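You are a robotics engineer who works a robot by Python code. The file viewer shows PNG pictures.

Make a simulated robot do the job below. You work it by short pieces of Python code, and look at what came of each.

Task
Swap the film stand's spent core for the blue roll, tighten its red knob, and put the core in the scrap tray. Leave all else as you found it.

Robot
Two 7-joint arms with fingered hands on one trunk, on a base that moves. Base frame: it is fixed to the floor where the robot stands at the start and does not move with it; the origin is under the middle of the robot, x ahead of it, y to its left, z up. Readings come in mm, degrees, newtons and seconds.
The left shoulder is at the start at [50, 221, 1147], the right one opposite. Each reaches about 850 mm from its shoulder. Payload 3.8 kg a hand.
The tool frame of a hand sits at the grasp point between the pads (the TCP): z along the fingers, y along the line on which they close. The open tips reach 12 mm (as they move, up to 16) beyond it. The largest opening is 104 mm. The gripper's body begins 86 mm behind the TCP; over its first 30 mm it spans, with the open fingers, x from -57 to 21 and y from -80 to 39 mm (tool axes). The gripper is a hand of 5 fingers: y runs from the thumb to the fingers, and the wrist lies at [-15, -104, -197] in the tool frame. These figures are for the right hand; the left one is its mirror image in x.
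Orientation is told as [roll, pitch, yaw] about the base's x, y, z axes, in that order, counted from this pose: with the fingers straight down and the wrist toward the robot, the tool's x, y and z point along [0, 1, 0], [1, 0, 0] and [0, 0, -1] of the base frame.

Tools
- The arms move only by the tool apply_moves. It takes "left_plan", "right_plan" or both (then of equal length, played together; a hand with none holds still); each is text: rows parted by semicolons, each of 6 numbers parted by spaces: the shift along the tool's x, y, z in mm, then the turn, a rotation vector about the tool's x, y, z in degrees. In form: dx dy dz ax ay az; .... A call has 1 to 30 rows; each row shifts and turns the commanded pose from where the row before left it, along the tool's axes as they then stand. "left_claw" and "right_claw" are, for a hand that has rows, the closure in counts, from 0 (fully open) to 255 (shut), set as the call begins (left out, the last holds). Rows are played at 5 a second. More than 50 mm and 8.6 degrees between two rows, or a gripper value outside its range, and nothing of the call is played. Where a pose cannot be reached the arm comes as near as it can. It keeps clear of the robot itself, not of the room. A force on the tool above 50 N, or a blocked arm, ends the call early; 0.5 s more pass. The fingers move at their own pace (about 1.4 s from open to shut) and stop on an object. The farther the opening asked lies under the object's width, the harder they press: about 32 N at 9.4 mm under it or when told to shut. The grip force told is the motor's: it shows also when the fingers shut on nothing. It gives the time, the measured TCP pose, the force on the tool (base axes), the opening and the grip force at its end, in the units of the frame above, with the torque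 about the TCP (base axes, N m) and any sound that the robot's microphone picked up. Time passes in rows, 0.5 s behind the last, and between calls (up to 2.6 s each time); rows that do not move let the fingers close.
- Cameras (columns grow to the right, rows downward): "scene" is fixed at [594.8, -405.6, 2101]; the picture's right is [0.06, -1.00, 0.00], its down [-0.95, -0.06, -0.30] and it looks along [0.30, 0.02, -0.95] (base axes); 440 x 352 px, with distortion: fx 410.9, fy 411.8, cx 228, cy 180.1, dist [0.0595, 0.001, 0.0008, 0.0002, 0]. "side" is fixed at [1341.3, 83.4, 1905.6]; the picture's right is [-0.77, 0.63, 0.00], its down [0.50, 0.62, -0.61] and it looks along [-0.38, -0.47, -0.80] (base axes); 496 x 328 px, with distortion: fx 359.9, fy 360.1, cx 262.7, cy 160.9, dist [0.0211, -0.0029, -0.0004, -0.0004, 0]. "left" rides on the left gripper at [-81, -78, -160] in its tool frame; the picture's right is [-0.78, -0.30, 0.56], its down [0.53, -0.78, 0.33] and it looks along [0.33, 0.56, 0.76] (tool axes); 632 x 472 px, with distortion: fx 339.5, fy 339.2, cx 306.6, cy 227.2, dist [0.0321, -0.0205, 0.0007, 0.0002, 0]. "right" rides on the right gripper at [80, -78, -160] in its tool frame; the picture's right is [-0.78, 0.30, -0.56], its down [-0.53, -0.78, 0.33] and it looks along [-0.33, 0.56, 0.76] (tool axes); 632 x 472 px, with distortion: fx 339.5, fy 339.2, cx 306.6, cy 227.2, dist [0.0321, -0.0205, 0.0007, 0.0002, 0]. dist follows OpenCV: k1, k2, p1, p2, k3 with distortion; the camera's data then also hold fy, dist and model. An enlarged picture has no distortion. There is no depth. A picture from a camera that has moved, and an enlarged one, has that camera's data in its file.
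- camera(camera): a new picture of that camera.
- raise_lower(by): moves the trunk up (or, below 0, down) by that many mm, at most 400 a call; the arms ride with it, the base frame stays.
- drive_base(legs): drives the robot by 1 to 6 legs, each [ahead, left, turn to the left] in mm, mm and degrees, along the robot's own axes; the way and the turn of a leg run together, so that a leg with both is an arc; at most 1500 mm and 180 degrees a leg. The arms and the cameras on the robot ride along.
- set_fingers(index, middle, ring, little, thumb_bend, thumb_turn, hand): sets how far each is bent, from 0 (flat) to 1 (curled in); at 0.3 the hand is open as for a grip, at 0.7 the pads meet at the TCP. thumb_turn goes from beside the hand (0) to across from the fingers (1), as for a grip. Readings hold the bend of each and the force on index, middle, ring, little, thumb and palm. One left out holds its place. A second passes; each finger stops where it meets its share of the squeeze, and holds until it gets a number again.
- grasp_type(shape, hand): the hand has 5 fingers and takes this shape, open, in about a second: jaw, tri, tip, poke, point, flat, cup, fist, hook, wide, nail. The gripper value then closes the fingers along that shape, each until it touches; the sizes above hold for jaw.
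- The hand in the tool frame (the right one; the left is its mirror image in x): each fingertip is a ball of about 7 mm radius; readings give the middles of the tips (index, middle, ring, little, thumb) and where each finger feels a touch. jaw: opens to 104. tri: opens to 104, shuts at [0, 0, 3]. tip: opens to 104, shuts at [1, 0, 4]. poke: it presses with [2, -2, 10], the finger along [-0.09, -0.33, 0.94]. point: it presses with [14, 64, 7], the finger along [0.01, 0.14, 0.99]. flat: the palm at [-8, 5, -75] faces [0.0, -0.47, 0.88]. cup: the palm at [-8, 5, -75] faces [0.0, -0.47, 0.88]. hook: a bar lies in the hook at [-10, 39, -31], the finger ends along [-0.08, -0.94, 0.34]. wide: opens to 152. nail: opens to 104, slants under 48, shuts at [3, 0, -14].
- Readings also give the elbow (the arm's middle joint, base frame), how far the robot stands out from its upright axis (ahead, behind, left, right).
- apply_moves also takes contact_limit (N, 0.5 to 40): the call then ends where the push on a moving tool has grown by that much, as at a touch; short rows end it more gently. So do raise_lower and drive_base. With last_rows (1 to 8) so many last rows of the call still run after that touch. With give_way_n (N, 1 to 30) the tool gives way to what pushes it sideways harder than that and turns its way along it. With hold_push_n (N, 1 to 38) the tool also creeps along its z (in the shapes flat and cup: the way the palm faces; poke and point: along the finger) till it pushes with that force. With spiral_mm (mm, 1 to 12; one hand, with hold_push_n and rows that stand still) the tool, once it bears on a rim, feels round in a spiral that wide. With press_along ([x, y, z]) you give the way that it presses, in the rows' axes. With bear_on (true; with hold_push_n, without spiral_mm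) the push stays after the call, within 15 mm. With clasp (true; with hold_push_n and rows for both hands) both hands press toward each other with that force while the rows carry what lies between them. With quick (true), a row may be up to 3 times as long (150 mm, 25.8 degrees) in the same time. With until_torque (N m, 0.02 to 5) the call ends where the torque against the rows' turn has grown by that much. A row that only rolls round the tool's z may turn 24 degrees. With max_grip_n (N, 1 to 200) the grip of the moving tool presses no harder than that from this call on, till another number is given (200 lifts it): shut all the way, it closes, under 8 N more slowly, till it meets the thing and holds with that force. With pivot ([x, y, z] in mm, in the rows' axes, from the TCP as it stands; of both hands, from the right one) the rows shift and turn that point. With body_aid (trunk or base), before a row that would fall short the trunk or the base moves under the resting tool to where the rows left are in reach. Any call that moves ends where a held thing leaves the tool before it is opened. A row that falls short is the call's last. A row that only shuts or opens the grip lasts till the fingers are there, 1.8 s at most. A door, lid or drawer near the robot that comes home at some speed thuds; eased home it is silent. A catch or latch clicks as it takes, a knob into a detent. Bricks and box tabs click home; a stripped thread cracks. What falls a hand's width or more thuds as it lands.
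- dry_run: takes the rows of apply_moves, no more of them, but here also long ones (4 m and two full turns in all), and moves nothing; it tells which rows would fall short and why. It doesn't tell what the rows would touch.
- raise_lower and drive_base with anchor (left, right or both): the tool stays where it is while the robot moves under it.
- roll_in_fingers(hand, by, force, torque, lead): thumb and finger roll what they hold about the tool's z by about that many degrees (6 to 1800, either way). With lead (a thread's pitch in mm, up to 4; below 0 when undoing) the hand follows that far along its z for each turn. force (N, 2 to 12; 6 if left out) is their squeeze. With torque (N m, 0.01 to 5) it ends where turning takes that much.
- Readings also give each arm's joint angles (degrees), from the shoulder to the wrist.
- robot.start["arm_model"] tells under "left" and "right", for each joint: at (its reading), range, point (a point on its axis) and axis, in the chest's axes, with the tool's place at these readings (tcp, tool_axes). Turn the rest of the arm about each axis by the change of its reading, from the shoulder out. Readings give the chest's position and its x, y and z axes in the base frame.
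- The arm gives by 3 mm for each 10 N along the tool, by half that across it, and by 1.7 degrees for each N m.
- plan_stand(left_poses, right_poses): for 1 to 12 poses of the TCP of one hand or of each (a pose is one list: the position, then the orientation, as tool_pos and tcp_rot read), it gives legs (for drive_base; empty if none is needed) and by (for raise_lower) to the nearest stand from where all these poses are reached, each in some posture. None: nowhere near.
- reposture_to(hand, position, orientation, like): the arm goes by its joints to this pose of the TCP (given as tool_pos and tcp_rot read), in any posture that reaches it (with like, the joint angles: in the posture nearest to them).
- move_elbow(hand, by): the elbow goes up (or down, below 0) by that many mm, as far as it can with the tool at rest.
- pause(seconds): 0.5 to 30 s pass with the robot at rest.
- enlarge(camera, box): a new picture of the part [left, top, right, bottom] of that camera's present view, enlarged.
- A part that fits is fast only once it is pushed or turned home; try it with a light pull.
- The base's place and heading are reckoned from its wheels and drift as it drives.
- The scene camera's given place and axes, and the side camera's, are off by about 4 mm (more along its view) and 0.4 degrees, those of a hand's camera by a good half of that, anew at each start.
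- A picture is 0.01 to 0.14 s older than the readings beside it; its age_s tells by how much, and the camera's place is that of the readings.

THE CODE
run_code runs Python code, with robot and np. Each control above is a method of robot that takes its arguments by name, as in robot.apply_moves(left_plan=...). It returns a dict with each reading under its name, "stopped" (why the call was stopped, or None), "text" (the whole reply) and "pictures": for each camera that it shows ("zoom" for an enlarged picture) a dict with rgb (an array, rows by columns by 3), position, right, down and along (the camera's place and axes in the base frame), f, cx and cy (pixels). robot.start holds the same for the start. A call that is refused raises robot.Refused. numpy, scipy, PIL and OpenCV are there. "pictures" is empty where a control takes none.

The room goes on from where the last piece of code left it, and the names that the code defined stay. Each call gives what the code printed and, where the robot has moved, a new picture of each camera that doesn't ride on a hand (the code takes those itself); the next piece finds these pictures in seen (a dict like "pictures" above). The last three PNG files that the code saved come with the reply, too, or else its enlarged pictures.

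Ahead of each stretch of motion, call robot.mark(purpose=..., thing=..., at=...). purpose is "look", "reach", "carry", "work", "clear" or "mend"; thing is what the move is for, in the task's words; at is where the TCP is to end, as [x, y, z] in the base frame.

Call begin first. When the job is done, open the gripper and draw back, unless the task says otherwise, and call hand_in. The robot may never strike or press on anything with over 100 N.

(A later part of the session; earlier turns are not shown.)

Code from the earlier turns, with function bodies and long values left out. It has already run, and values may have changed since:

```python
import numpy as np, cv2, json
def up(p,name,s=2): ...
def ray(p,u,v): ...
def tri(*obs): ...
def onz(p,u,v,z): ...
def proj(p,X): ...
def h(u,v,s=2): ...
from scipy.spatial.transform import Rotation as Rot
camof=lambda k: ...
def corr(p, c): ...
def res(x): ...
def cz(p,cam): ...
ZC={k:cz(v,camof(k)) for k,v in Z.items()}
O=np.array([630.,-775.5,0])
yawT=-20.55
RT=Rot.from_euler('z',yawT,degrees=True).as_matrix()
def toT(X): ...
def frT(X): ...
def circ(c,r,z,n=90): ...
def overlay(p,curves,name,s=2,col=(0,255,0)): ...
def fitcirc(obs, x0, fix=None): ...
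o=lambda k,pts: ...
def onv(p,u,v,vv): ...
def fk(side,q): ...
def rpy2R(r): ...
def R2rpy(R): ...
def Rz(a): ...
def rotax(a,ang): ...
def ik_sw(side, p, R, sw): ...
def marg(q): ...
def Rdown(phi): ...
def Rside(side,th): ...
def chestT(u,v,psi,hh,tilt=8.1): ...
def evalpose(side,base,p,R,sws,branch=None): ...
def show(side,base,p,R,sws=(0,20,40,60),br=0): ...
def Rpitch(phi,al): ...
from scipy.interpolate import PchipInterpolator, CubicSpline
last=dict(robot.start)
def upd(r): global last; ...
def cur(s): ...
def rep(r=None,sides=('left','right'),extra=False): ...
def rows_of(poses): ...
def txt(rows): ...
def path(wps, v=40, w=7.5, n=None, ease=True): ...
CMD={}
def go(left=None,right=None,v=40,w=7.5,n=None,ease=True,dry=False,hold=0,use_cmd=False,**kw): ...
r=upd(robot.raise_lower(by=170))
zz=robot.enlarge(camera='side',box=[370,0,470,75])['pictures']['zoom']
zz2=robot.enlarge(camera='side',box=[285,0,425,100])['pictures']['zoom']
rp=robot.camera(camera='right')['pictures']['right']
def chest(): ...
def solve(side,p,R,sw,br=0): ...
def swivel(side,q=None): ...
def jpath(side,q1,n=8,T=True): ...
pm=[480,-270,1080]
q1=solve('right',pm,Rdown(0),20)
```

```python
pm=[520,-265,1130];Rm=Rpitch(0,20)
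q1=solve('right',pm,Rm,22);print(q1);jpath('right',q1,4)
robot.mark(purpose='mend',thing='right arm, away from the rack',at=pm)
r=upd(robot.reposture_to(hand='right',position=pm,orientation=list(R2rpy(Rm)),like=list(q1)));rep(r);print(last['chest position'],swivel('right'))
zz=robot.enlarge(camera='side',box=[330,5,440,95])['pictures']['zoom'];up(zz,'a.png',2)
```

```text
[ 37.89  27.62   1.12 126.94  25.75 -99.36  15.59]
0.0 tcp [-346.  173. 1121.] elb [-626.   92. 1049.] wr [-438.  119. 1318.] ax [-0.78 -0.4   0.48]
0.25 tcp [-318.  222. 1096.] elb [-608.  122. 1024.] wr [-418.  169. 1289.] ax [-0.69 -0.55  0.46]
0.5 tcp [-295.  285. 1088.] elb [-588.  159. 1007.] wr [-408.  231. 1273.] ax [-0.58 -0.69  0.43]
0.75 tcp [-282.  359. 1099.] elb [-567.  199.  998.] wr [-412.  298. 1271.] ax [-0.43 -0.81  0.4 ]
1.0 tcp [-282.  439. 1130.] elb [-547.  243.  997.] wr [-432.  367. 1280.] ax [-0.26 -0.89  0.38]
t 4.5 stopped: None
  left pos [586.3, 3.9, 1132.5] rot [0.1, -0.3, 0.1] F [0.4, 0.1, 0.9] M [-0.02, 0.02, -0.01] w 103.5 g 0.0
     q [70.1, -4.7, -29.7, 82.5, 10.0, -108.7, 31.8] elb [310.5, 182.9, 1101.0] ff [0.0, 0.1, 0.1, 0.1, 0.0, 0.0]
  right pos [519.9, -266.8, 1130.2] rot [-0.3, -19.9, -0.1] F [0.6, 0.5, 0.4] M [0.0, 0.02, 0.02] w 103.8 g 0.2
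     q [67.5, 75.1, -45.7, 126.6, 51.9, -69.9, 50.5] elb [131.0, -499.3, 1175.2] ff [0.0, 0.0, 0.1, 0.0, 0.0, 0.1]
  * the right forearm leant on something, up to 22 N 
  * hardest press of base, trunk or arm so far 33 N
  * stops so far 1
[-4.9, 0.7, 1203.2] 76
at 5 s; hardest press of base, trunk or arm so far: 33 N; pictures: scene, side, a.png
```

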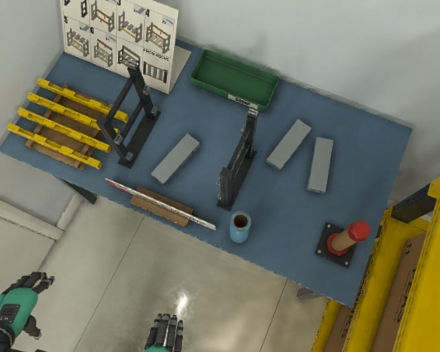

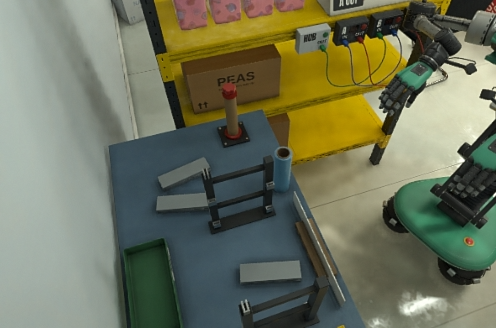

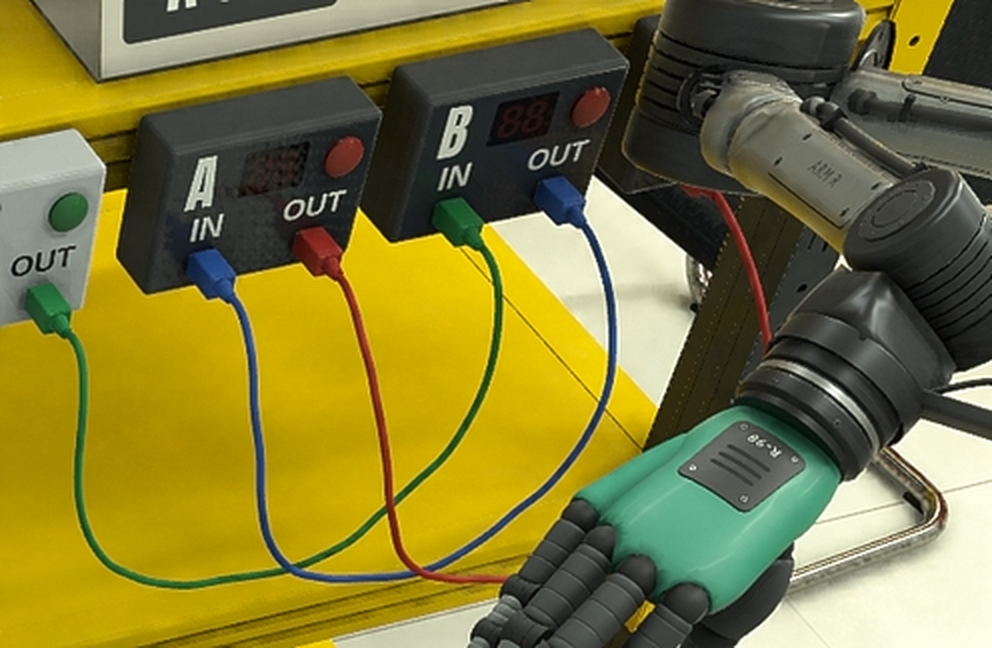

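```python
print(r['text'][-600:])
OBS={'dev':([-800,-40,1050],[-143,-5,1142]),'plugs':([-700,-5,1045],[-230,35,1082]),'cables':([-700,-5,790],[-230,45,1060]),
'shelf':([-830,-500,1040],[367,-35,1130]),'post':([330,-100,0],[367,-35,2000]),'goods':([-830,-500,1130],[330,-95,1500]),'shelf2':([-830,-500,1430],[367,-35,1530]),
'table':([0,0,770],[640,1245,808]),'frameR':([131,465,808],[335,500,1106]),'frameRtop':([310,465,808],[335,490,1128]),'frameL':([131,815,808],[335,851,1106]),'frameLtop':([310,826,808],[335,851,1128]),
'sign':([40,468,808],[47,846,876]),'roll':([33,367,808],[92,425,1007]),'stand':([130,75,808],[184,129,1062]),'wall':([655,-500,0],[900,2000,2500]),'card':([415,826,808],[612,1245,1110]),
'plA':([310,314,808],[501,409,835]),'plB':([285,195,808],[476,286,835]),'plC':([110,637,808],[302,736,835])}
def boxd(P,b):
    lo,hi=np.array(b[0]),np.array(b[1]);return np.linalg.norm(np.maximum(np.maximum(lo-P,P-hi),0),axis=1)
def armspheres(side,q,pc,Rc,hand=True):
    p,R,pts,axs=fk(side,q);L=[]
    for t in np.linspace(0,1,7): L.append((pts[1]+(pts[3]-pts[1])*t,80 if t<.2 else (60 if t<.45 else 38)))
    for t in (-28,28): L.append((pts[3]+axs[3]*t,50))
    for t in np.linspace(0,1,9): L.append((pts[3]+(pts[5]-pts[3])*t,36))
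    for t in (-22,22): L.append((pts[5]+axs[5]*t,42))
    m=1 if side=='right' else -1
    if hand:
        for c,rr in [((-15,-70,-152),42),((-15,-40,-115),42),((-35,0,-90),26),((0,0,-90),26),((80,-78,-160),28),((8,52,-45),17),((-42,50,-50),17),((8,62,0),12),((-45,60,-18),12),((-15,62,0),12),((0,-60,0),10),((5,-55,-50),16)]:
            L.append((p+R@np.array([c[0]*m,c[1],c[2]]),rr))
    return np.array([Rc@a[0]+pc for a in L]),np.array([a[1] for a in L])
def clear(side,q,pc,Rc,skip=(),hand=True):
    P,rr=armspheres(side,q,pc,Rc,hand)
    d={k:(boxd(P,b)-rr).min() for k,b in OBS.items() if k not in skip}
    k=min(d,key=d.get);return round(d[k]),k
def chestnowT():
    pc,Rc=chest();return RT.T@(pc-O),RT.T@Rc
print('now',clear('right',last['right_joint angles'],*chestnowT()),'at bump',clear('right',[11.5,54.3,46.3,114.9,65.9,-110.3,-2.0],*chestnowT()))
def chestT(u,v,psi,hh,tilt=4):
    Rb=Rz(psi);return Rb@np.array([-5,0,0])+np.array([u,v,1152.7+hh]),Rb@Rot.from_euler('y',tilt,degrees=True).as_matrix()
def scan(side,base,p,R,br,sws=(10,25,40,55,70,85),skip=()):
    pc,Rc=chestT(*base);o=[]
    for w in sws:
        r=ik_sw(side,Rc.T@(np.array(p)-pc),Rc.T@R,w)
        if r is None: return 'out of reach'
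        q=r[0][br];c=clear(side,q,pc,Rc,skip);o.append('%d:m%d c%d %s'%(w,marg(q),c[0],c[1]))
    return 'q4=%d  '%q[3]+' | '.join(o)
for base in [(-320,510,-35,170),(-300,520,-35,200),(-310,500,-40,190)]:
    print(base)
    for phi in [-88,-58,-28,2,32]: print(' R',phi,scan('right',base,[157,102,1054],Rdown(phi),0,skip=('stand',)))
    for p,th in [([157,102,975],-60),([157,102,1200],-60),([62,396,975],-45)]: print(' L',p,scan('left',base,p,Rside('left',th),1,skip=('stand',)+(('roll',) if p[0]==62 else ())))
```

```text
0.0, 0.0, 0.1]
right_fingertips: [[6.5, 57.7, 2.6], [-10.5, 58.9, 4.1], [-28.1, 58.7, 0.4], [-43.9, 57.2, -18.9], [-0.4, -58.9, 2.0]]
right_joint angles: [67.5, 75.1, -45.7, 126.6, 51.9, -69.9, 50.5]
right_elbow: [131.0, -499.3, 1175.2]
the right forearm leant on something, up to 22 N
trunk travel left (down, up): [-274.0, 183.0]
robot x, y, heading: [1.3, 5.1, 0.2]
stands out: [661.0, 317.0, 290.0, 572.0]
chest position: [-4.9, 0.7, 1203.2]
chest axes: [[0.9962, 0.0019, -0.0874], [-0.0019, 1.0, 0.0001], [0.0874, 0.0001, 0.9962]]
hardest press of base, trunk or arm so far: 33 N
stops so far: 1
now (37, 'plugs') at bump (-22, 'cables')
(-320, 510, -35, 170)
 R -88 q4=58  10:m7 c63 shelf | 25:m11 c63 shelf | 40:m10 c62 shelf | 55:m11 c62 shelf | 70:m14 c62 shelf | 85:m18 c62 shelf
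 R -58 q4=75  10:m14 c50 shelf | 25:m22 c50 shelf | 40:m22 c50 shelf | 55:m24 c50 shelf | 70:m28 c50 shelf | 85:m33 c50 shelf
 R -28 q4=80  10:m19 c57 shelf | 25:m28 c57 shelf | 40:m35 c57 shelf | 55:m39 c57 shelf | 70:m45 c57 shelf | 85:m50 c57 shelf
 R 2 q4=75  10:m22 c77 shelf | 25:m31 c66 plugs | 40:m39 c59 dev | 55:m46 c58 dev | 70:m51 c55 dev | 85:m53 c73 dev
 R 32 q4=58  10:m23 c68 goods | 25:m30 c67 goods | 40:m37 c67 goods | 55:m42 c67 goods | 70:m46 c67 goods | 85:m47 c67 goods
 L [157, 102, 975] q4=47  10:m8 c64 roll | 25:m12 c54 roll | 40:m15 c45 roll | 55:m17 c37 roll | 70:m18 c34 roll | 85:m14 c35 roll
 L [157, 102, 1200] q4=87  10:m10 c114 roll | 25:m18 c98 roll | 40:m24 c72 frameR | 55:m21 c59 frameR | 70:m11 c59 frameR | 85:m0 c73 frameR
 L [62, 396, 975] q4=107  10:m33 c23 frameR | 25:m21 c23 frameR | 40:m10 c24 frameR | 55:m0 c24 frameR | 70:m-8 c24 frameR | 85:m-14 c24 frameR
(-300, 520, -35, 200)
 R -88 q4=64  10:m11 c63 shelf | 25:m12 c63 shelf | 40:m11 c62 shelf | 55:m12 c62 shelf | 70:m15 c62 shelf | 85:m19 c62 shelf
 R -58 q4=79  10:m17 c50 shelf | 25:m24 c50 shelf | 40:m24 c50 shelf | 55:m26 c50 shelf | 70:m30 c50 shelf | 85:m35 c50 shelf
 R -28 q4=84  10:m21 c57 shelf | 25:m31 c57 shelf | 40:m37 c57 shelf | 55:m42 c57 shelf | 70:m47 c57 shelf | 85:m54 c57 shelf
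 R 2 q4=78  10:m24 c77 shelf | 25:m34 c77 shelf | 40:m42 c71 dev | 55:m49 c71 dev | 70:m54 c69 dev | 85:m57 c77 shelf
 R 32 q4=61  10:m25 c68 shelf | 25:m33 c68 goods | 40:m39 c67 goods | 55:m45 c67 goods | 70:m49 c67 goods | 85:m51 c67 goods
 L [157, 102, 975] q4=30  10:m2 c63 roll | 25:m5 c59 roll | 40:m7 c55 roll | 55:m8 c53 roll | 70:m8 c52 roll | 85:m7 c53 roll
 L [157, 102, 1200] q4=83  10:m9 c118 shelf | 25:m17 c102 frameR | 40:m22 c73 frameR | 55:m24 c68 frameR | 70:m13 c67 frameR | 85:m1 c85 frameR
 L [62, 396, 975] q4=99  10:m28 c23 frameR | 25:m17 c23 frameR | 40:m7 c24 frameR | 55:m-2 c24 frameR | 70:m-9 c24 frameR | 85:m-15 c24 frameR
(-310, 500, -40, 190)
 R -88 q4=53  10:m3 c63 shelf | 25:m9 c63 shelf | 40:m14 c62 shelf | 55:m15 c62 shelf | 70:m17 c62 shelf | 85:m21 c62 shelf
 R -58 q4=71  10:m10 c50 shelf | 25:m18 c50 shelf | 40:m25 c50 shelf | 55:m27 c50 shelf | 70:m30 c50 shelf | 85:m35 c50 shelf
 R -28 q4=77  10:m15 c57 shelf | 25:m24 c57 shelf | 40:m32 c57 shelf | 55:m38 c57 shelf | 70:m42 c57 shelf | 85:m44 c57 shelf
 R 2 q4=72  10:m18 c77 shelf | 25:m27 c77 shelf | 40:m34 c70 dev | 55:m40 c72 dev | 70:m44 c68 dev | 85:m46 c77 shelf
 R 32 q4=54  10:m18 c68 shelf | 25:m25 c68 goods | 40:m31 c67 goods | 55:m35 c67 goods | 70:m39 c67 goods | 85:m40 c67 goods
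 L [157, 102, 975] q4=52  10:m13 c59 roll | 25:m18 c48 roll | 40:m22 c36 roll | 55:m24 c28 roll | 70:m24 c26 roll | 85:m14 c30 roll
 L [157, 102, 1200] q4=93  10:m16 c109 roll | 25:m24 c92 frameR | 40:m31 c54 frameR | 55:m24 c45 frameR | 70:m13 c44 frameR | 85:m1 c70 frameR
 L [62, 396, 975] q4=105  10:m27 c23 frameR | 25:m16 c23 frameR | 40:m5 c24 frameR | 55:m-4 c24 frameR | 70:m-13 c24 frameR | 85:m-19 c24 frameR
at 5 s; hardest press of base, trunk or arm so far: 33 N; pictures: none, as the robot has not moved
```

```python
b0=(-862,509,20.7)
pT=toT(cur('right')[0]);RTm=RT.T@cur('right')[1]
for dh in [0,40,80,125]:
    print(dh,scan('right',(*b0,50+dh),pT+[0,0,dh],RTm,0))
# poses (robot frame) to hold during the drive
BASE=(-315,510,-37,175)
def rob2T(p,R,b): return Rz(b[2])@np.array(p,float)+[b[0],b[1],0],Rz(b[2])@R
def T2rob(p,R,b): return Rz(-b[2])@(np.array(p,float)-[b[0],b[1],0]),Rz(-b[2])@R
print('knob in robot frame',T2rob([157,102,1054],np.eye(3),BASE)[0],'roll',T2rob([62,396,1054],np.eye(3),BASE)[0])
dps=np.radians(BASE[2]-b0[2]);d=Rz(-b0[2])[:2,:2]@(np.array(BASE[:2])-b0[:2])
V=np.array([[np.sin(dps),-(1-np.cos(dps))],[1-np.cos(dps),np.sin(dps)]])/dps
tw=np.linalg.solve(V,d);print('disp',d,'twist',tw,np.degrees(dps))
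def along(t):
    a=dps*t+1e-9;Vt=np.array([[np.sin(a),-(1-np.cos(a))],[1-np.cos(a),np.sin(a)]])/a
    x=np.array(b0[:2])+Rz(b0[2])[:2,:2]@(Vt@tw*t);return (x[0],x[1],b0[2]+np.degrees(a),BASE[3])
pR,RR=[570,-70,1215],Rpitch(-15,18)
pL,RL=[480,150,1225],Rside('left',-20)
for t in [0,.25,.5,.65,.8,.9,1]:
    b=along(t);print(t,np.round(b));print('   R',scan('right',b,*rob2T(pR,RR,b),0));print('   L',scan('left',b,*rob2T(pL,RL,b),1))
```

```text
0 q4=126  10:m12 c174 cables | 25:m17 c112 cables | 40:m17 c58 cables | 55:m17 c32 plugs | 70:m17 c31 plugs | 85:m17 c48 dev
40 q4=126  10:m12 c174 cables | 25:m17 c112 cables | 40:m17 c64 cables | 55:m17 c54 plugs | 70:m17 c57 plugs | 85:m17 c71 dev
80 q4=126  10:m12 c175 cables | 25:m17 c116 cables | 40:m17 c80 plugs | 55:m17 c76 dev | 70:m17 c76 dev | 85:m17 c102 dev
125 q4=126  10:m12 c181 cables | 25:m17 c131 cables | 40:m17 c105 plugs | 55:m17 c100 dev | 70:m17 c103 dev | 85:m17 c78 shelf2
knob in robot frame [ 622.5   -41.79 1054.  ] roll [ 369.69  135.84 1054.  ]
disp [ 512.04 -192.42] twist [564.9   81.95] -57.699999999999996
0 [-862.  509.   21.  175.]
   R q4=106  10:m13 c285 shelf2 | 25:m11 c282 plugs | 40:m9 c273 cables | 55:m10 c267 plugs | 70:m14 c267 plugs | 85:m19 c280 shelf2
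   L q4=139  10:m4 c595 sign | 25:m4 c595 sign | 40:m4 c595 sign | 55:m4 c595 sign | 70:m4 c595 sign | 85:m4 c595 sign
0.25 [-730.  562.    6.  175.]
   R q4=106  10:m13 c254 frameR | 25:m11 c254 frameR | 40:m9 c242 cables | 55:m10 c234 plugs | 70:m14 c234 plugs | 85:m19 c241 shelf2
   L q4=139  10:m4 c387 frameL | 25:m4 c387 frameL | 40:m4 c387 frameL | 55:m4 c387 frameL | 70:m4 c387 frameL | 85:m4 c387 frameL
0.5 [-589.  580.   -8.  175.]
   R q4=106  10:m13 c163 frameR | 25:m11 c163 frameR | 40:m9 c163 frameR | 55:m10 c163 frameR | 70:m14 c163 frameR | 85:m19 c163 frameR
   L q4=139  10:m4 c230 frameL | 25:m4 c230 frameL | 40:m4 c230 frameL | 55:m4 c230 frameL | 70:m4 c230 frameL | 85:m4 c230 frameL
0.65 [-503.  574.  -17.  175.]
   R q4=106  10:m13 c189 roll | 25:m11 c188 cables | 40:m9 c160 plugs | 55:m10 c157 dev | 70:m14 c157 dev | 85:m19 c153 shelf2
   L q4=139  10:m4 c178 frameR | 25:m4 c178 frameR | 40:m4 c178 frameR | 55:m4 c178 frameR | 70:m4 c178 frameR | 85:m4 c178 frameR
0.8 [-420.  554.  -25.  175.]
   R q4=106  10:m13 c175 stand | 25:m11 c148 cables | 40:m9 c123 plugs | 55:m10 c119 dev | 70:m14 c119 dev | 85:m19 c116 shelf2
   L q4=139  10:m4 c75 frameR | 25:m4 c75 frameR | 40:m4 c75 frameR | 55:m4 c75 frameR | 70:m4 c75 frameR | 85:m4 c75 frameR
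0.9 [-366.  535.  -31.  175.]
   R q4=106  10:m13 c161 stand | 25:m11 c119 plugs | 40:m9 c99 plugs | 55:m10 c94 dev | 70:m14 c95 dev | 85:m19 c92 shelf2
   L q4=139  10:m4 c60 frameR | 25:m4 c60 frameR | 40:m4 c60 frameR | 55:m4 c60 frameR | 70:m4 c60 frameR | 85:m4 c60 frameR
1 [-315.  510.  -37.  175.]
   R q4=106  10:m13 c126 goods | 25:m11 c88 plugs | 40:m9 c73 dev | 55:m10 c71 dev | 70:m14 c72 dev | 85:m19 c69 shelf2
   L q4=139  10:m4 c73 frameR | 25:m4 c73 frameR | 40:m4 c73 frameR | 55:m4 c48 frameL | 70:m4 c50 frameL | 85:m4 c74 frameR
at 5 s; hardest press of base, trunk or arm so far: 33 N; pictures: none, as the robot has not moved
```

```python
robot.mark(purpose='reach',thing='red knob',at=[812.8,-735,1054])
r=upd(robot.raise_lower(by=125));rep(r);print(last['chest position'],last['chest axes'],swivel('left'),swivel('right'),last['trunk travel left (down, up)'],last['stands out'])
zz=robot.enlarge(camera='side',box=[360,0,450,60])['pictures']['zoom'];up(zz,'a.png',2)
pL,RL=[520,140,1220],Rside('left',-23)
for t in [.65,.8,.9,1]:
    b=along(t);print('   L',scan('left',b,*rob2T(pL,RL,b),1))
q1=solve('left',pL,RL,25,1);print(q1);jpath('left',q1,8,False)
```

```text
t 6.7 stopped: None
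  left pos [586.1, 3.4, 1256.7] rot [0.1, -0.3, 0.2] F [-0.5, 0.8, 0.1] M [0.01, 0.01, -0.01] w 103.5 g 0.0
     q [65.9, -9.7, -24.0, 76.0, 3.2, -105.4, 26.5] elb [284.5, 162.5, 1235.2] ff [0.0, 0.0, 0.0, 0.0, 0.1, 0.0]
  right pos [520.6, -265.8, 1252.3] rot [-0.2, -19.9, 0.0] F [-0.2, 0.5, 0.2] M [0.01, 0.01, 0.02] w 103.8 g 0.0
     q [49.6, 64.2, -29.9, 121.9, 46.5, -75.6, 43.0] elb [134.2, -476.2, 1254.4] ff [0.1, 0.0, 0.0, 0.1, 0.0, 0.0]
  * hardest press of base, trunk or arm so far 33 N
  * stops so far 1
[-26.3, -0.1, 1328.5] [[0.9999, 0.0019, -0.0108], [-0.0019, 1.0, 0.0002], [0.0108, -0.0002, 0.9999]] 19 65 [-399.0, 58.0] [662.0, 317.0, 290.0, 557.0]
   L q4=132  10:m11 c140 frameR | 25:m11 c140 frameR | 40:m11 c140 frameR | 55:m11 c140 frameR | 70:m11 c140 frameR | 85:m6 c140 frameR
   L q4=132  10:m11 c58 frameR | 25:m11 c58 frameR | 40:m11 c58 frameR | 55:m11 c58 frameR | 70:m11 c58 frameR | 85:m6 c58 frameR
   L q4=132  10:m11 c56 frameR | 25:m11 c56 frameR | 40:m11 c56 frameR | 55:m11 c56 frameR | 70:m11 c56 frameR | 85:m6 c56 frameR
   L q4=132  10:m11 c85 frameR | 25:m11 c85 frameR | 40:m11 c81 frameL | 55:m11 c53 frameL | 70:m11 c55 frameL | 85:m6 c85 frameR
[  8.64  21.79 -30.15 128.12 134.87  63.06 -35.46]
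0.0 tcp [ 586.    4. 1259.] elb [ 284.  161. 1233.] wr [ 480.   18. 1456.] ax [-0.31 -0.9  -0.31]
0.12 tcp [ 600.  -56. 1255.] elb [ 273.  180. 1198.] wr [ 477.   39. 1415.] ax [-0.3  -0.9  -0.31]
0.25 tcp [ 586. -104. 1279.] elb [ 256.  200. 1166.] wr [ 466.   58. 1376.] ax [-0.29 -0.9  -0.32]
0.38 tcp [ 558. -122. 1323.] elb [ 234.  219. 1136.] wr [ 450.   74. 1338.] ax [-0.3  -0.9  -0.33]
0.5 tcp [ 531.  -99. 1370.] elb [ 208.  239. 1110.] wr [ 428.   87. 1303.] ax [-0.31 -0.89 -0.35]
0.62 tcp [ 520.  -43. 1397.] elb [ 178.  259. 1089.] wr [ 401.   98. 1271.] ax [-0.33 -0.87 -0.36]
0.75 tcp [ 526.   29. 1384.] elb [ 146.  278. 1073.] wr [ 370.  108. 1244.] ax [-0.36 -0.85 -0.38]
0.88 tcp [ 534.   96. 1322.] elb [ 112.  297. 1063.] wr [ 335.  115. 1222.] ax [-0.4  -0.83 -0.39]
1.0 tcp [ 520.  140. 1220.] elb [  77.  316. 1058.] wr [ 298.  121. 1205.] ax [-0.45 -0.8  -0.39]
at 7 s; hardest press of base, trunk or arm so far: 33 N; pictures: scene, side, a.png
```

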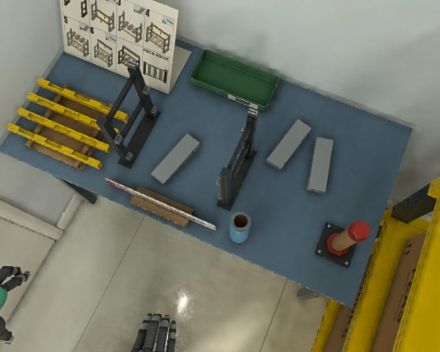

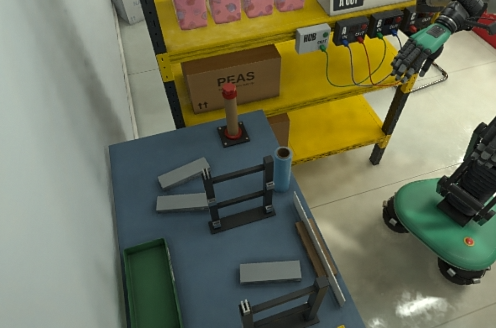

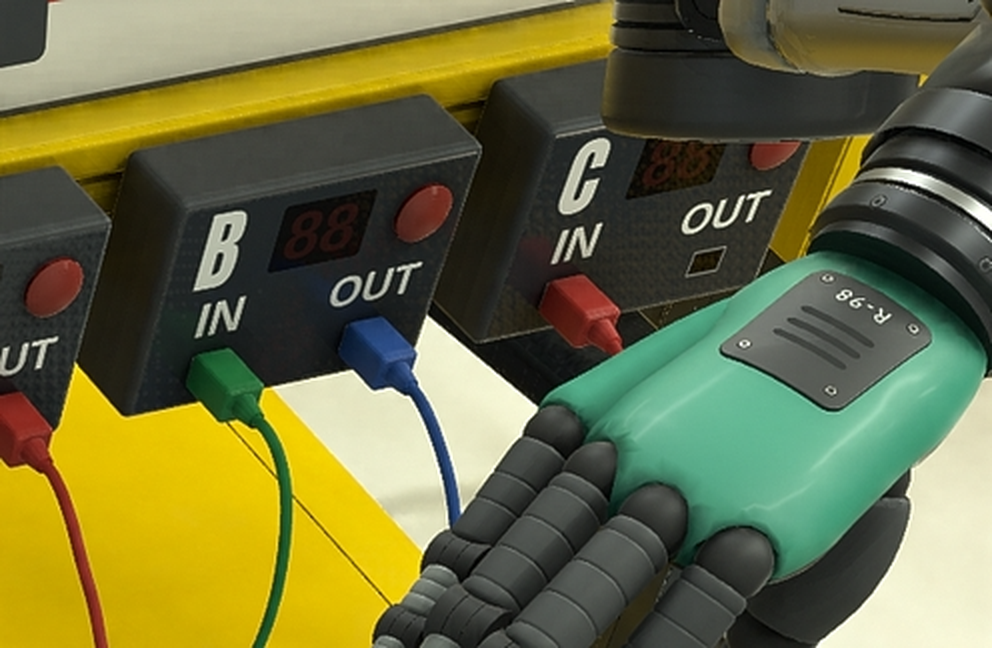

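```python
def chestT(u,v,psi,hh,tilt=None):
    Rb=Rz(psi);x=np.interp(hh,[0,50,175],[12,-4,-26]);tilt=np.interp(hh,[0,50,175],[8.1,5.1,.6])
    return Rb@np.array([x,0,0])+np.array([u,v,1152.7+hh]),Rb@Rot.from_euler('y',tilt,degrees=True).as_matrix()
pL,RL=[510,140,1220],Rside('left',-23)
q1=solve('left',pL,RL,20,1);print(q1)
robot.mark(purpose='reach',thing='spent core',at=[812.8,-735,975])
r=upd(robot.reposture_to(hand='left',position=pL,orientation=list(R2rpy(RL)),like=list(q1)));rep(r);print(last['chest position'],swivel('left'),swivel('right'))
```

```text
[  4.78  18.37 -27.98 130.   133.21  60.7  -38.64]
t 11.3 stopped: None
  left pos [510.2, 140.2, 1219.6] rot [-90.1, -0.3, 66.7] F [0.3, -0.8, 0.7] M [0.01, 0.03, -0.01] w 103.6 g 0.0
     q [75.9, 52.0, -99.8, 129.9, 159.7, 94.2, 10.0] elb [205.3, 435.3, 1271.2] ff [0.0, 0.0, 0.1, 0.0, 0.0, 0.0]
  right pos [521.1, -265.7, 1253.8] rot [-0.2, -19.9, 0.0] F [-0.7, 0.0, 0.3] M [0.0, -0.02, 0.02] w 103.8 g 0.0
     q [48.7, 63.5, -28.7, 121.9, 46.1, -76.1, 42.5] elb [138.4, -472.7, 1253.4] ff [0.1, 0.0, 0.0, 0.0, 0.0, 0.1]
  * hardest press of base, trunk or arm so far 33 N
  * stops so far 1
[-25.9, 0.4, 1329.1] 88 64
at 11 s; hardest press of base, trunk or arm so far: 33 N; pictures: scene, side
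```

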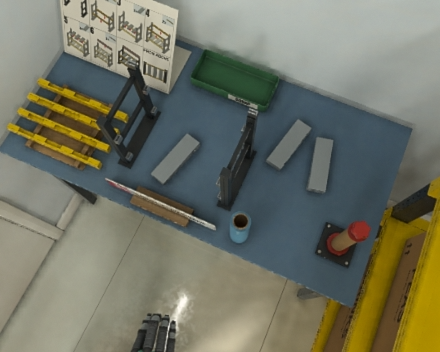

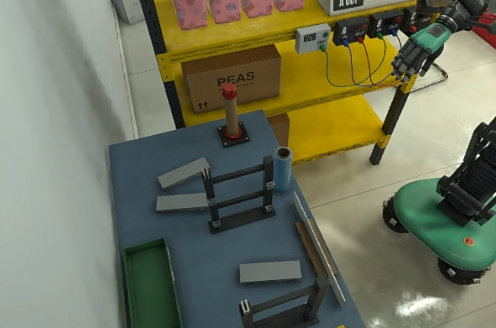

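```python
pR,RR=np.array([560,-70,1215.]),Rpitch(-15,18)
robot.mark(purpose='reach',thing='red knob',at=[812.8,-735,1054])
r=go(right=[(pR,RR)],v=42);rep(r);print(last['chest position'],swivel('left'),swivel('right'),last['robot x, y, heading'])
BASE=(-302,502,-37,175)
x,y,hd=last['robot x, y, heading'];b0=(*toT([x,y,0])[:2],hd-yawT)
dps=np.radians(BASE[2]-b0[2]);d=Rz(-b0[2])[:2,:2]@(np.array(BASE[:2])-b0[:2])
V=np.array([[np.sin(dps),-(1-np.cos(dps))],[1-np.cos(dps),np.sin(dps)]])/dps
tw=np.linalg.solve(V,d);print('disp',d,'twist',tw,np.degrees(dps))
for t in np.linspace(0,1,11):
    b=along(t);print(round(t,1),np.round(b),[clear(s,last[s+'_joint angles'],*chestT(*b)) for s in ['left','right']])
for phi in [-88,-58,-28,2,32]: print(' R',phi,scan('right',BASE,[157,102,1054],Rdown(phi),0,skip=('stand',)))
for p,th in [([157,102,975],-60),([157,102,1200],-60),([62,396,975],-45)]: print(' L',p,scan('left',BASE,p,Rside('left',th),1,skip=('stand',)+(('roll',) if p[0]==62 else ())))
```

```text
t 13.2 stopped: None
  left pos [510.3, 139.8, 1219.7] rot [-90.1, -0.4, 66.7] F [0.8, 0.1, -0.5] M [-0.03, 0.0, 0.03] w 103.6 g 0.1
     q [75.8, 51.9, -99.8, 129.8, 159.5, 94.2, 10.1] elb [209.2, 431.7, 1269.7] ff [0.0, 0.1, 0.1, 0.1, 0.1, 0.0]
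  right pos [559.3, -69.5, 1216.6] rot [0.0, -18.1, -15.0] F [1.2, -0.2, -1.0] M [-0.01, -0.03, 0.02] w 103.8 g 0.2
     q [65.0, 22.1, -54.5, 104.4, 14.0, -102.1, 63.4] elb [273.1, -310.0, 1224.5] ff [0.0, 0.0, 0.0, 0.0, 0.0, 0.0]
  * right joints allow a turn about the tool's z of [20.0, -180.0]
  * hardest press of base, trunk or arm so far 33 N
  * stops so far 1
[-27.2, 0.9, 1329.8] 88 57 [1.3, 5.2, 0.2]
disp [ 521.39 -206.41] twist [580.51  74.13] -57.74999999999999
0.0 [-863.  510.   21.  175.] [(559, 'frameL'), (267, 'plugs')]
0.1 [-810.  535.   15.  175.] [(472, 'frameL'), (257, 'plugs')]
0.2 [-755.  555.    9.  175.] [(388, 'frameL'), (244, 'plugs')]
0.3 [-698.  568.    3.  175.] [(309, 'frameL'), (230, 'plugs')]
0.4 [-640.  576.   -2.  175.] [(244, 'frameL'), (191, 'frameR')]
0.5 [-581.  578.   -8.  175.] [(202, 'frameL'), (166, 'frameR')]
0.6 [-523.  575.  -14.  175.] [(176, 'frameR'), (173, 'plugs')]
0.7 [-465.  565.  -20.  175.] [(100, 'frameR'), (150, 'dev')]
0.8 [-409.  549.  -25.  175.] [(56, 'frameR'), (126, 'dev')]
0.9 [-354.  528.  -31.  175.] [(54, 'frameR'), (103, 'dev')]
1.0 [-302.  502.  -37.  175.] [(86, 'frameR'), (75, 'dev')]
 R -88 q4=54  10:m6 c63 shelf | 25:m13 c63 shelf | 40:m13 c62 shelf | 55:m14 c62 shelf | 70:m17 c62 shelf | 85:m21 c62 shelf
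 R -58 q4=72  10:m13 c50 shelf | 25:m21 c50 shelf | 40:m24 c50 shelf | 55:m26 c50 shelf | 70:m30 c50 shelf | 85:m35 c50 shelf
 R -28 q4=77  10:m18 c57 shelf | 25:m27 c57 shelf | 40:m35 c57 shelf | 55:m41 c57 shelf | 70:m46 c57 shelf | 85:m48 c57 shelf
 R 2 q4=71  10:m21 c77 shelf | 25:m30 c77 shelf | 40:m37 c71 dev | 55:m44 c72 dev | 70:m48 c69 dev | 85:m50 c77 shelf
 R 32 q4=53  10:m21 c68 shelf | 25:m28 c68 goods | 40:m34 c67 goods | 55:m39 c67 goods | 70:m42 c67 goods | 85:m43 c67 goods
 L [157, 102, 975] q4=45  10:m9 c61 roll | 25:m13 c52 roll | 40:m16 c43 roll | 55:m18 c37 roll | 70:m18 c35 roll | 85:m11 c37 roll
 L [157, 102, 1200] q4=87  10:m13 c111 roll | 25:m20 c99 roll | 40:m27 c66 frameR | 55:m21 c59 frameR | 70:m10 c58 frameR | 85:m-1 c79 frameR
 L [62, 396, 975] q4=105  10:m27 c23 frameR | 25:m16 c23 frameR | 40:m5 c24 frameR | 55:m-3 c24 frameR | 70:m-11 c24 frameR | 85:m-17 c24 frameR
at 13 s; hardest press of base, trunk or arm so far: 33 N; pictures: scene, side
```

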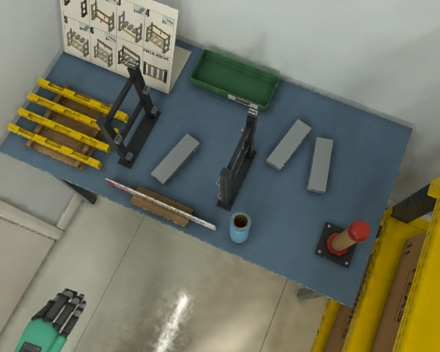

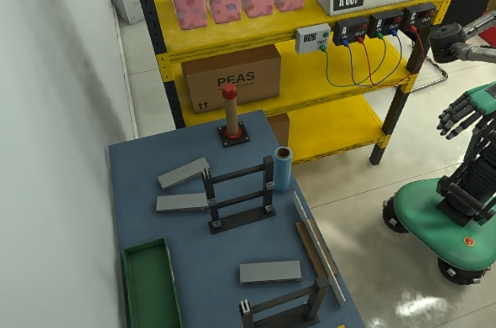

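```python
robot.mark(purpose='reach',thing='film stand',at=[812.8,-735,1054])
r=upd(robot.drive_base(legs=[[float(tw[0]),float(tw[1]),float(np.degrees(dps))]]));rep(r)
x,y,hd=last['robot x, y, heading'];print(toT([x,y,0]),hd-yawT,last['chest position'],last['stands out'])
rp=robot.camera(camera='right')['pictures']['right'];lp=robot.camera(camera='left')['pictures']['left']
up(rp,'a.png',2);up(lp,'b.png',2)
```

```text
t 18.9 stopped: None
  left pos [899.7, -572.8, 1219.4] rot [-90.1, -0.4, 7.7] F [-0.2, -0.2, 0.1] M [0.0, -0.02, 0.01] w 103.6 g 0.2
     q [75.8, 51.9, -99.8, 129.8, 159.5, 94.2, 10.1] elb [994.2, -158.8, 1272.1] ff [0.0, 0.1, 0.1, 0.0, 0.1, 0.0]
  right pos [744.0, -722.6, 1216.7] rot [0.1, -18.1, -73.8] F [0.9, -0.1, 0.5] M [0.03, 0.0, 0.01] w 103.8 g 0.1
     q [64.9, 22.1, -54.5, 104.5, 14.0, -102.0, 63.4] elb [393.5, -600.2, 1224.5] ff [0.1, 0.1, 0.1, 0.1, 0.1, 0.1]
  * hardest press of base, trunk or arm so far 33 N
  * stops so far 1
  * cut short leg 1
[-308.4  489.4    0. ] -38.05 [501.9, -184.0, 1329.3] [626.0, 318.0, 494.0, 380.0]
at 19 s; hardest press of base, trunk or arm so far: 33 N; pictures: scene, side, a.png, b.png
```

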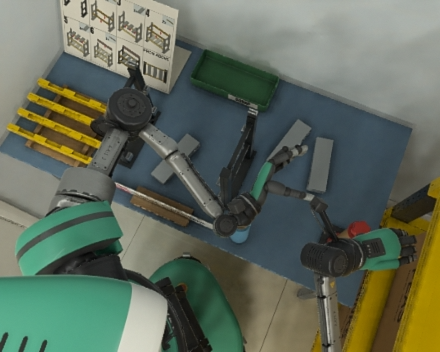

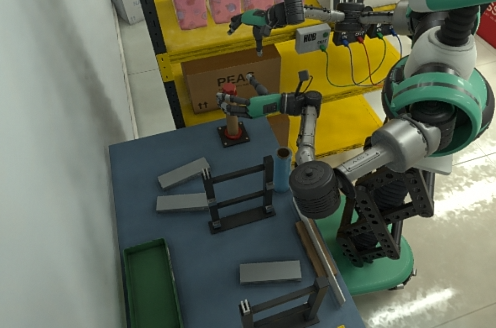

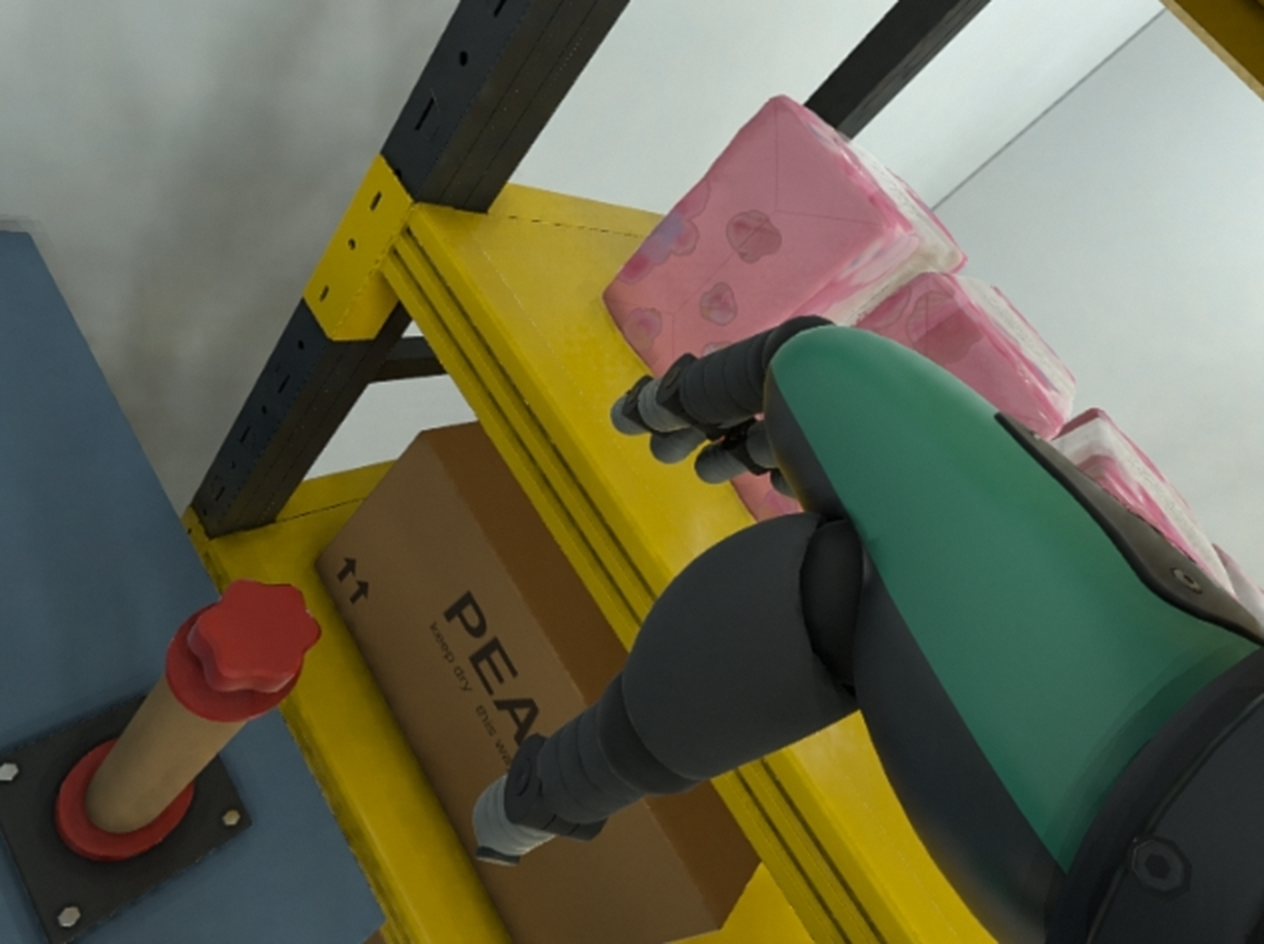

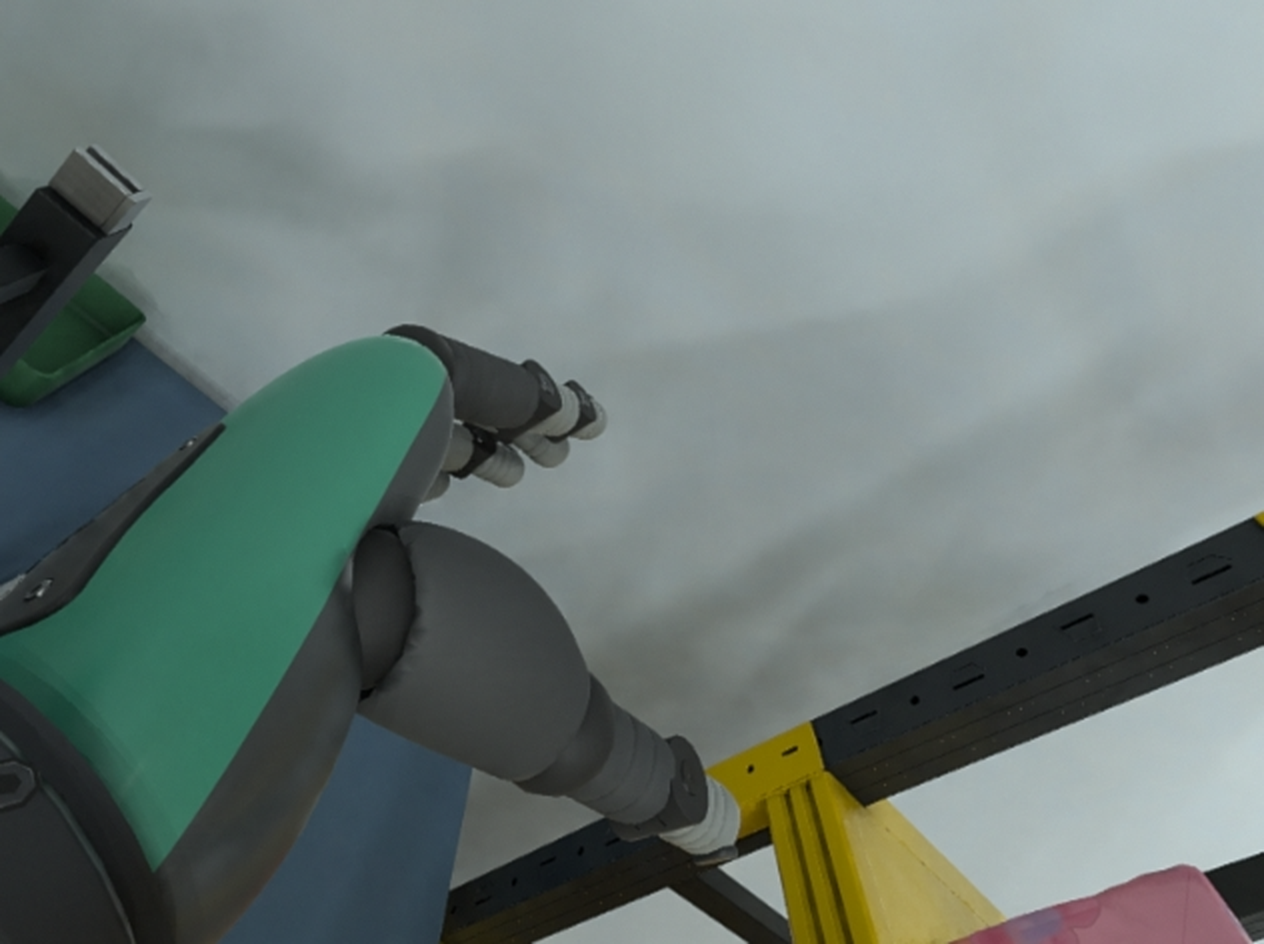

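```python
print(r['text'][-520:])
za=robot.enlarge(camera='right',box=[0,280,200,472])['pictures']['zoom'];up(za,'a.png',2)
zb=robot.enlarge(camera='right',box=[0,60,280,270])['pictures']['zoom'];up(zb,'b.png',2)
zc=robot.enlarge(camera='left',box=[0,60,200,230])['pictures']['zoom'];up(zc,'c.png',2)
print({k:v for k,v in za.items() if k!='rgb'})
```

```text
58.9, 4.1], [-28.1, 58.7, 0.4], [-43.9, 57.2, -18.9], [-0.4, -58.9, 2.0]]
right_joint angles: [64.9, 22.1, -54.5, 104.5, 14.0, -102.0, 63.4]
right_elbow: [393.5, -600.2, 1224.5]
trunk travel left (down, up): [-399.0, 57.0]
robot x, y, heading: [513.0, -209.0, -58.6]
stands out: [626.0, 318.0, 494.0, 380.0]
chest position: [501.9, -184.0, 1329.3]
chest axes: [[0.5182, -0.8552, -0.0103], [0.8553, 0.5182, 0.0], [0.0053, -0.0088, 0.9999]]
hardest press of base, trunk or arm so far: 33 N
stops so far: 1
cut short: leg 1
{'position': array([ 787.5, -579.9, 1344. ]), 'right': array([-0.71, -0.32,  0.62]), 'down': array([-0.69,  0.46, -0.56]), 'along': array([-0.11, -0.83, -0.55]), 'f': 840.3, 'cx': 807.0, 'cy': -128.9, 'age_s': 0.019}
at 19 s; hardest press of base, trunk or arm so far: 33 N; pictures: a.png, b.png, c.png
```

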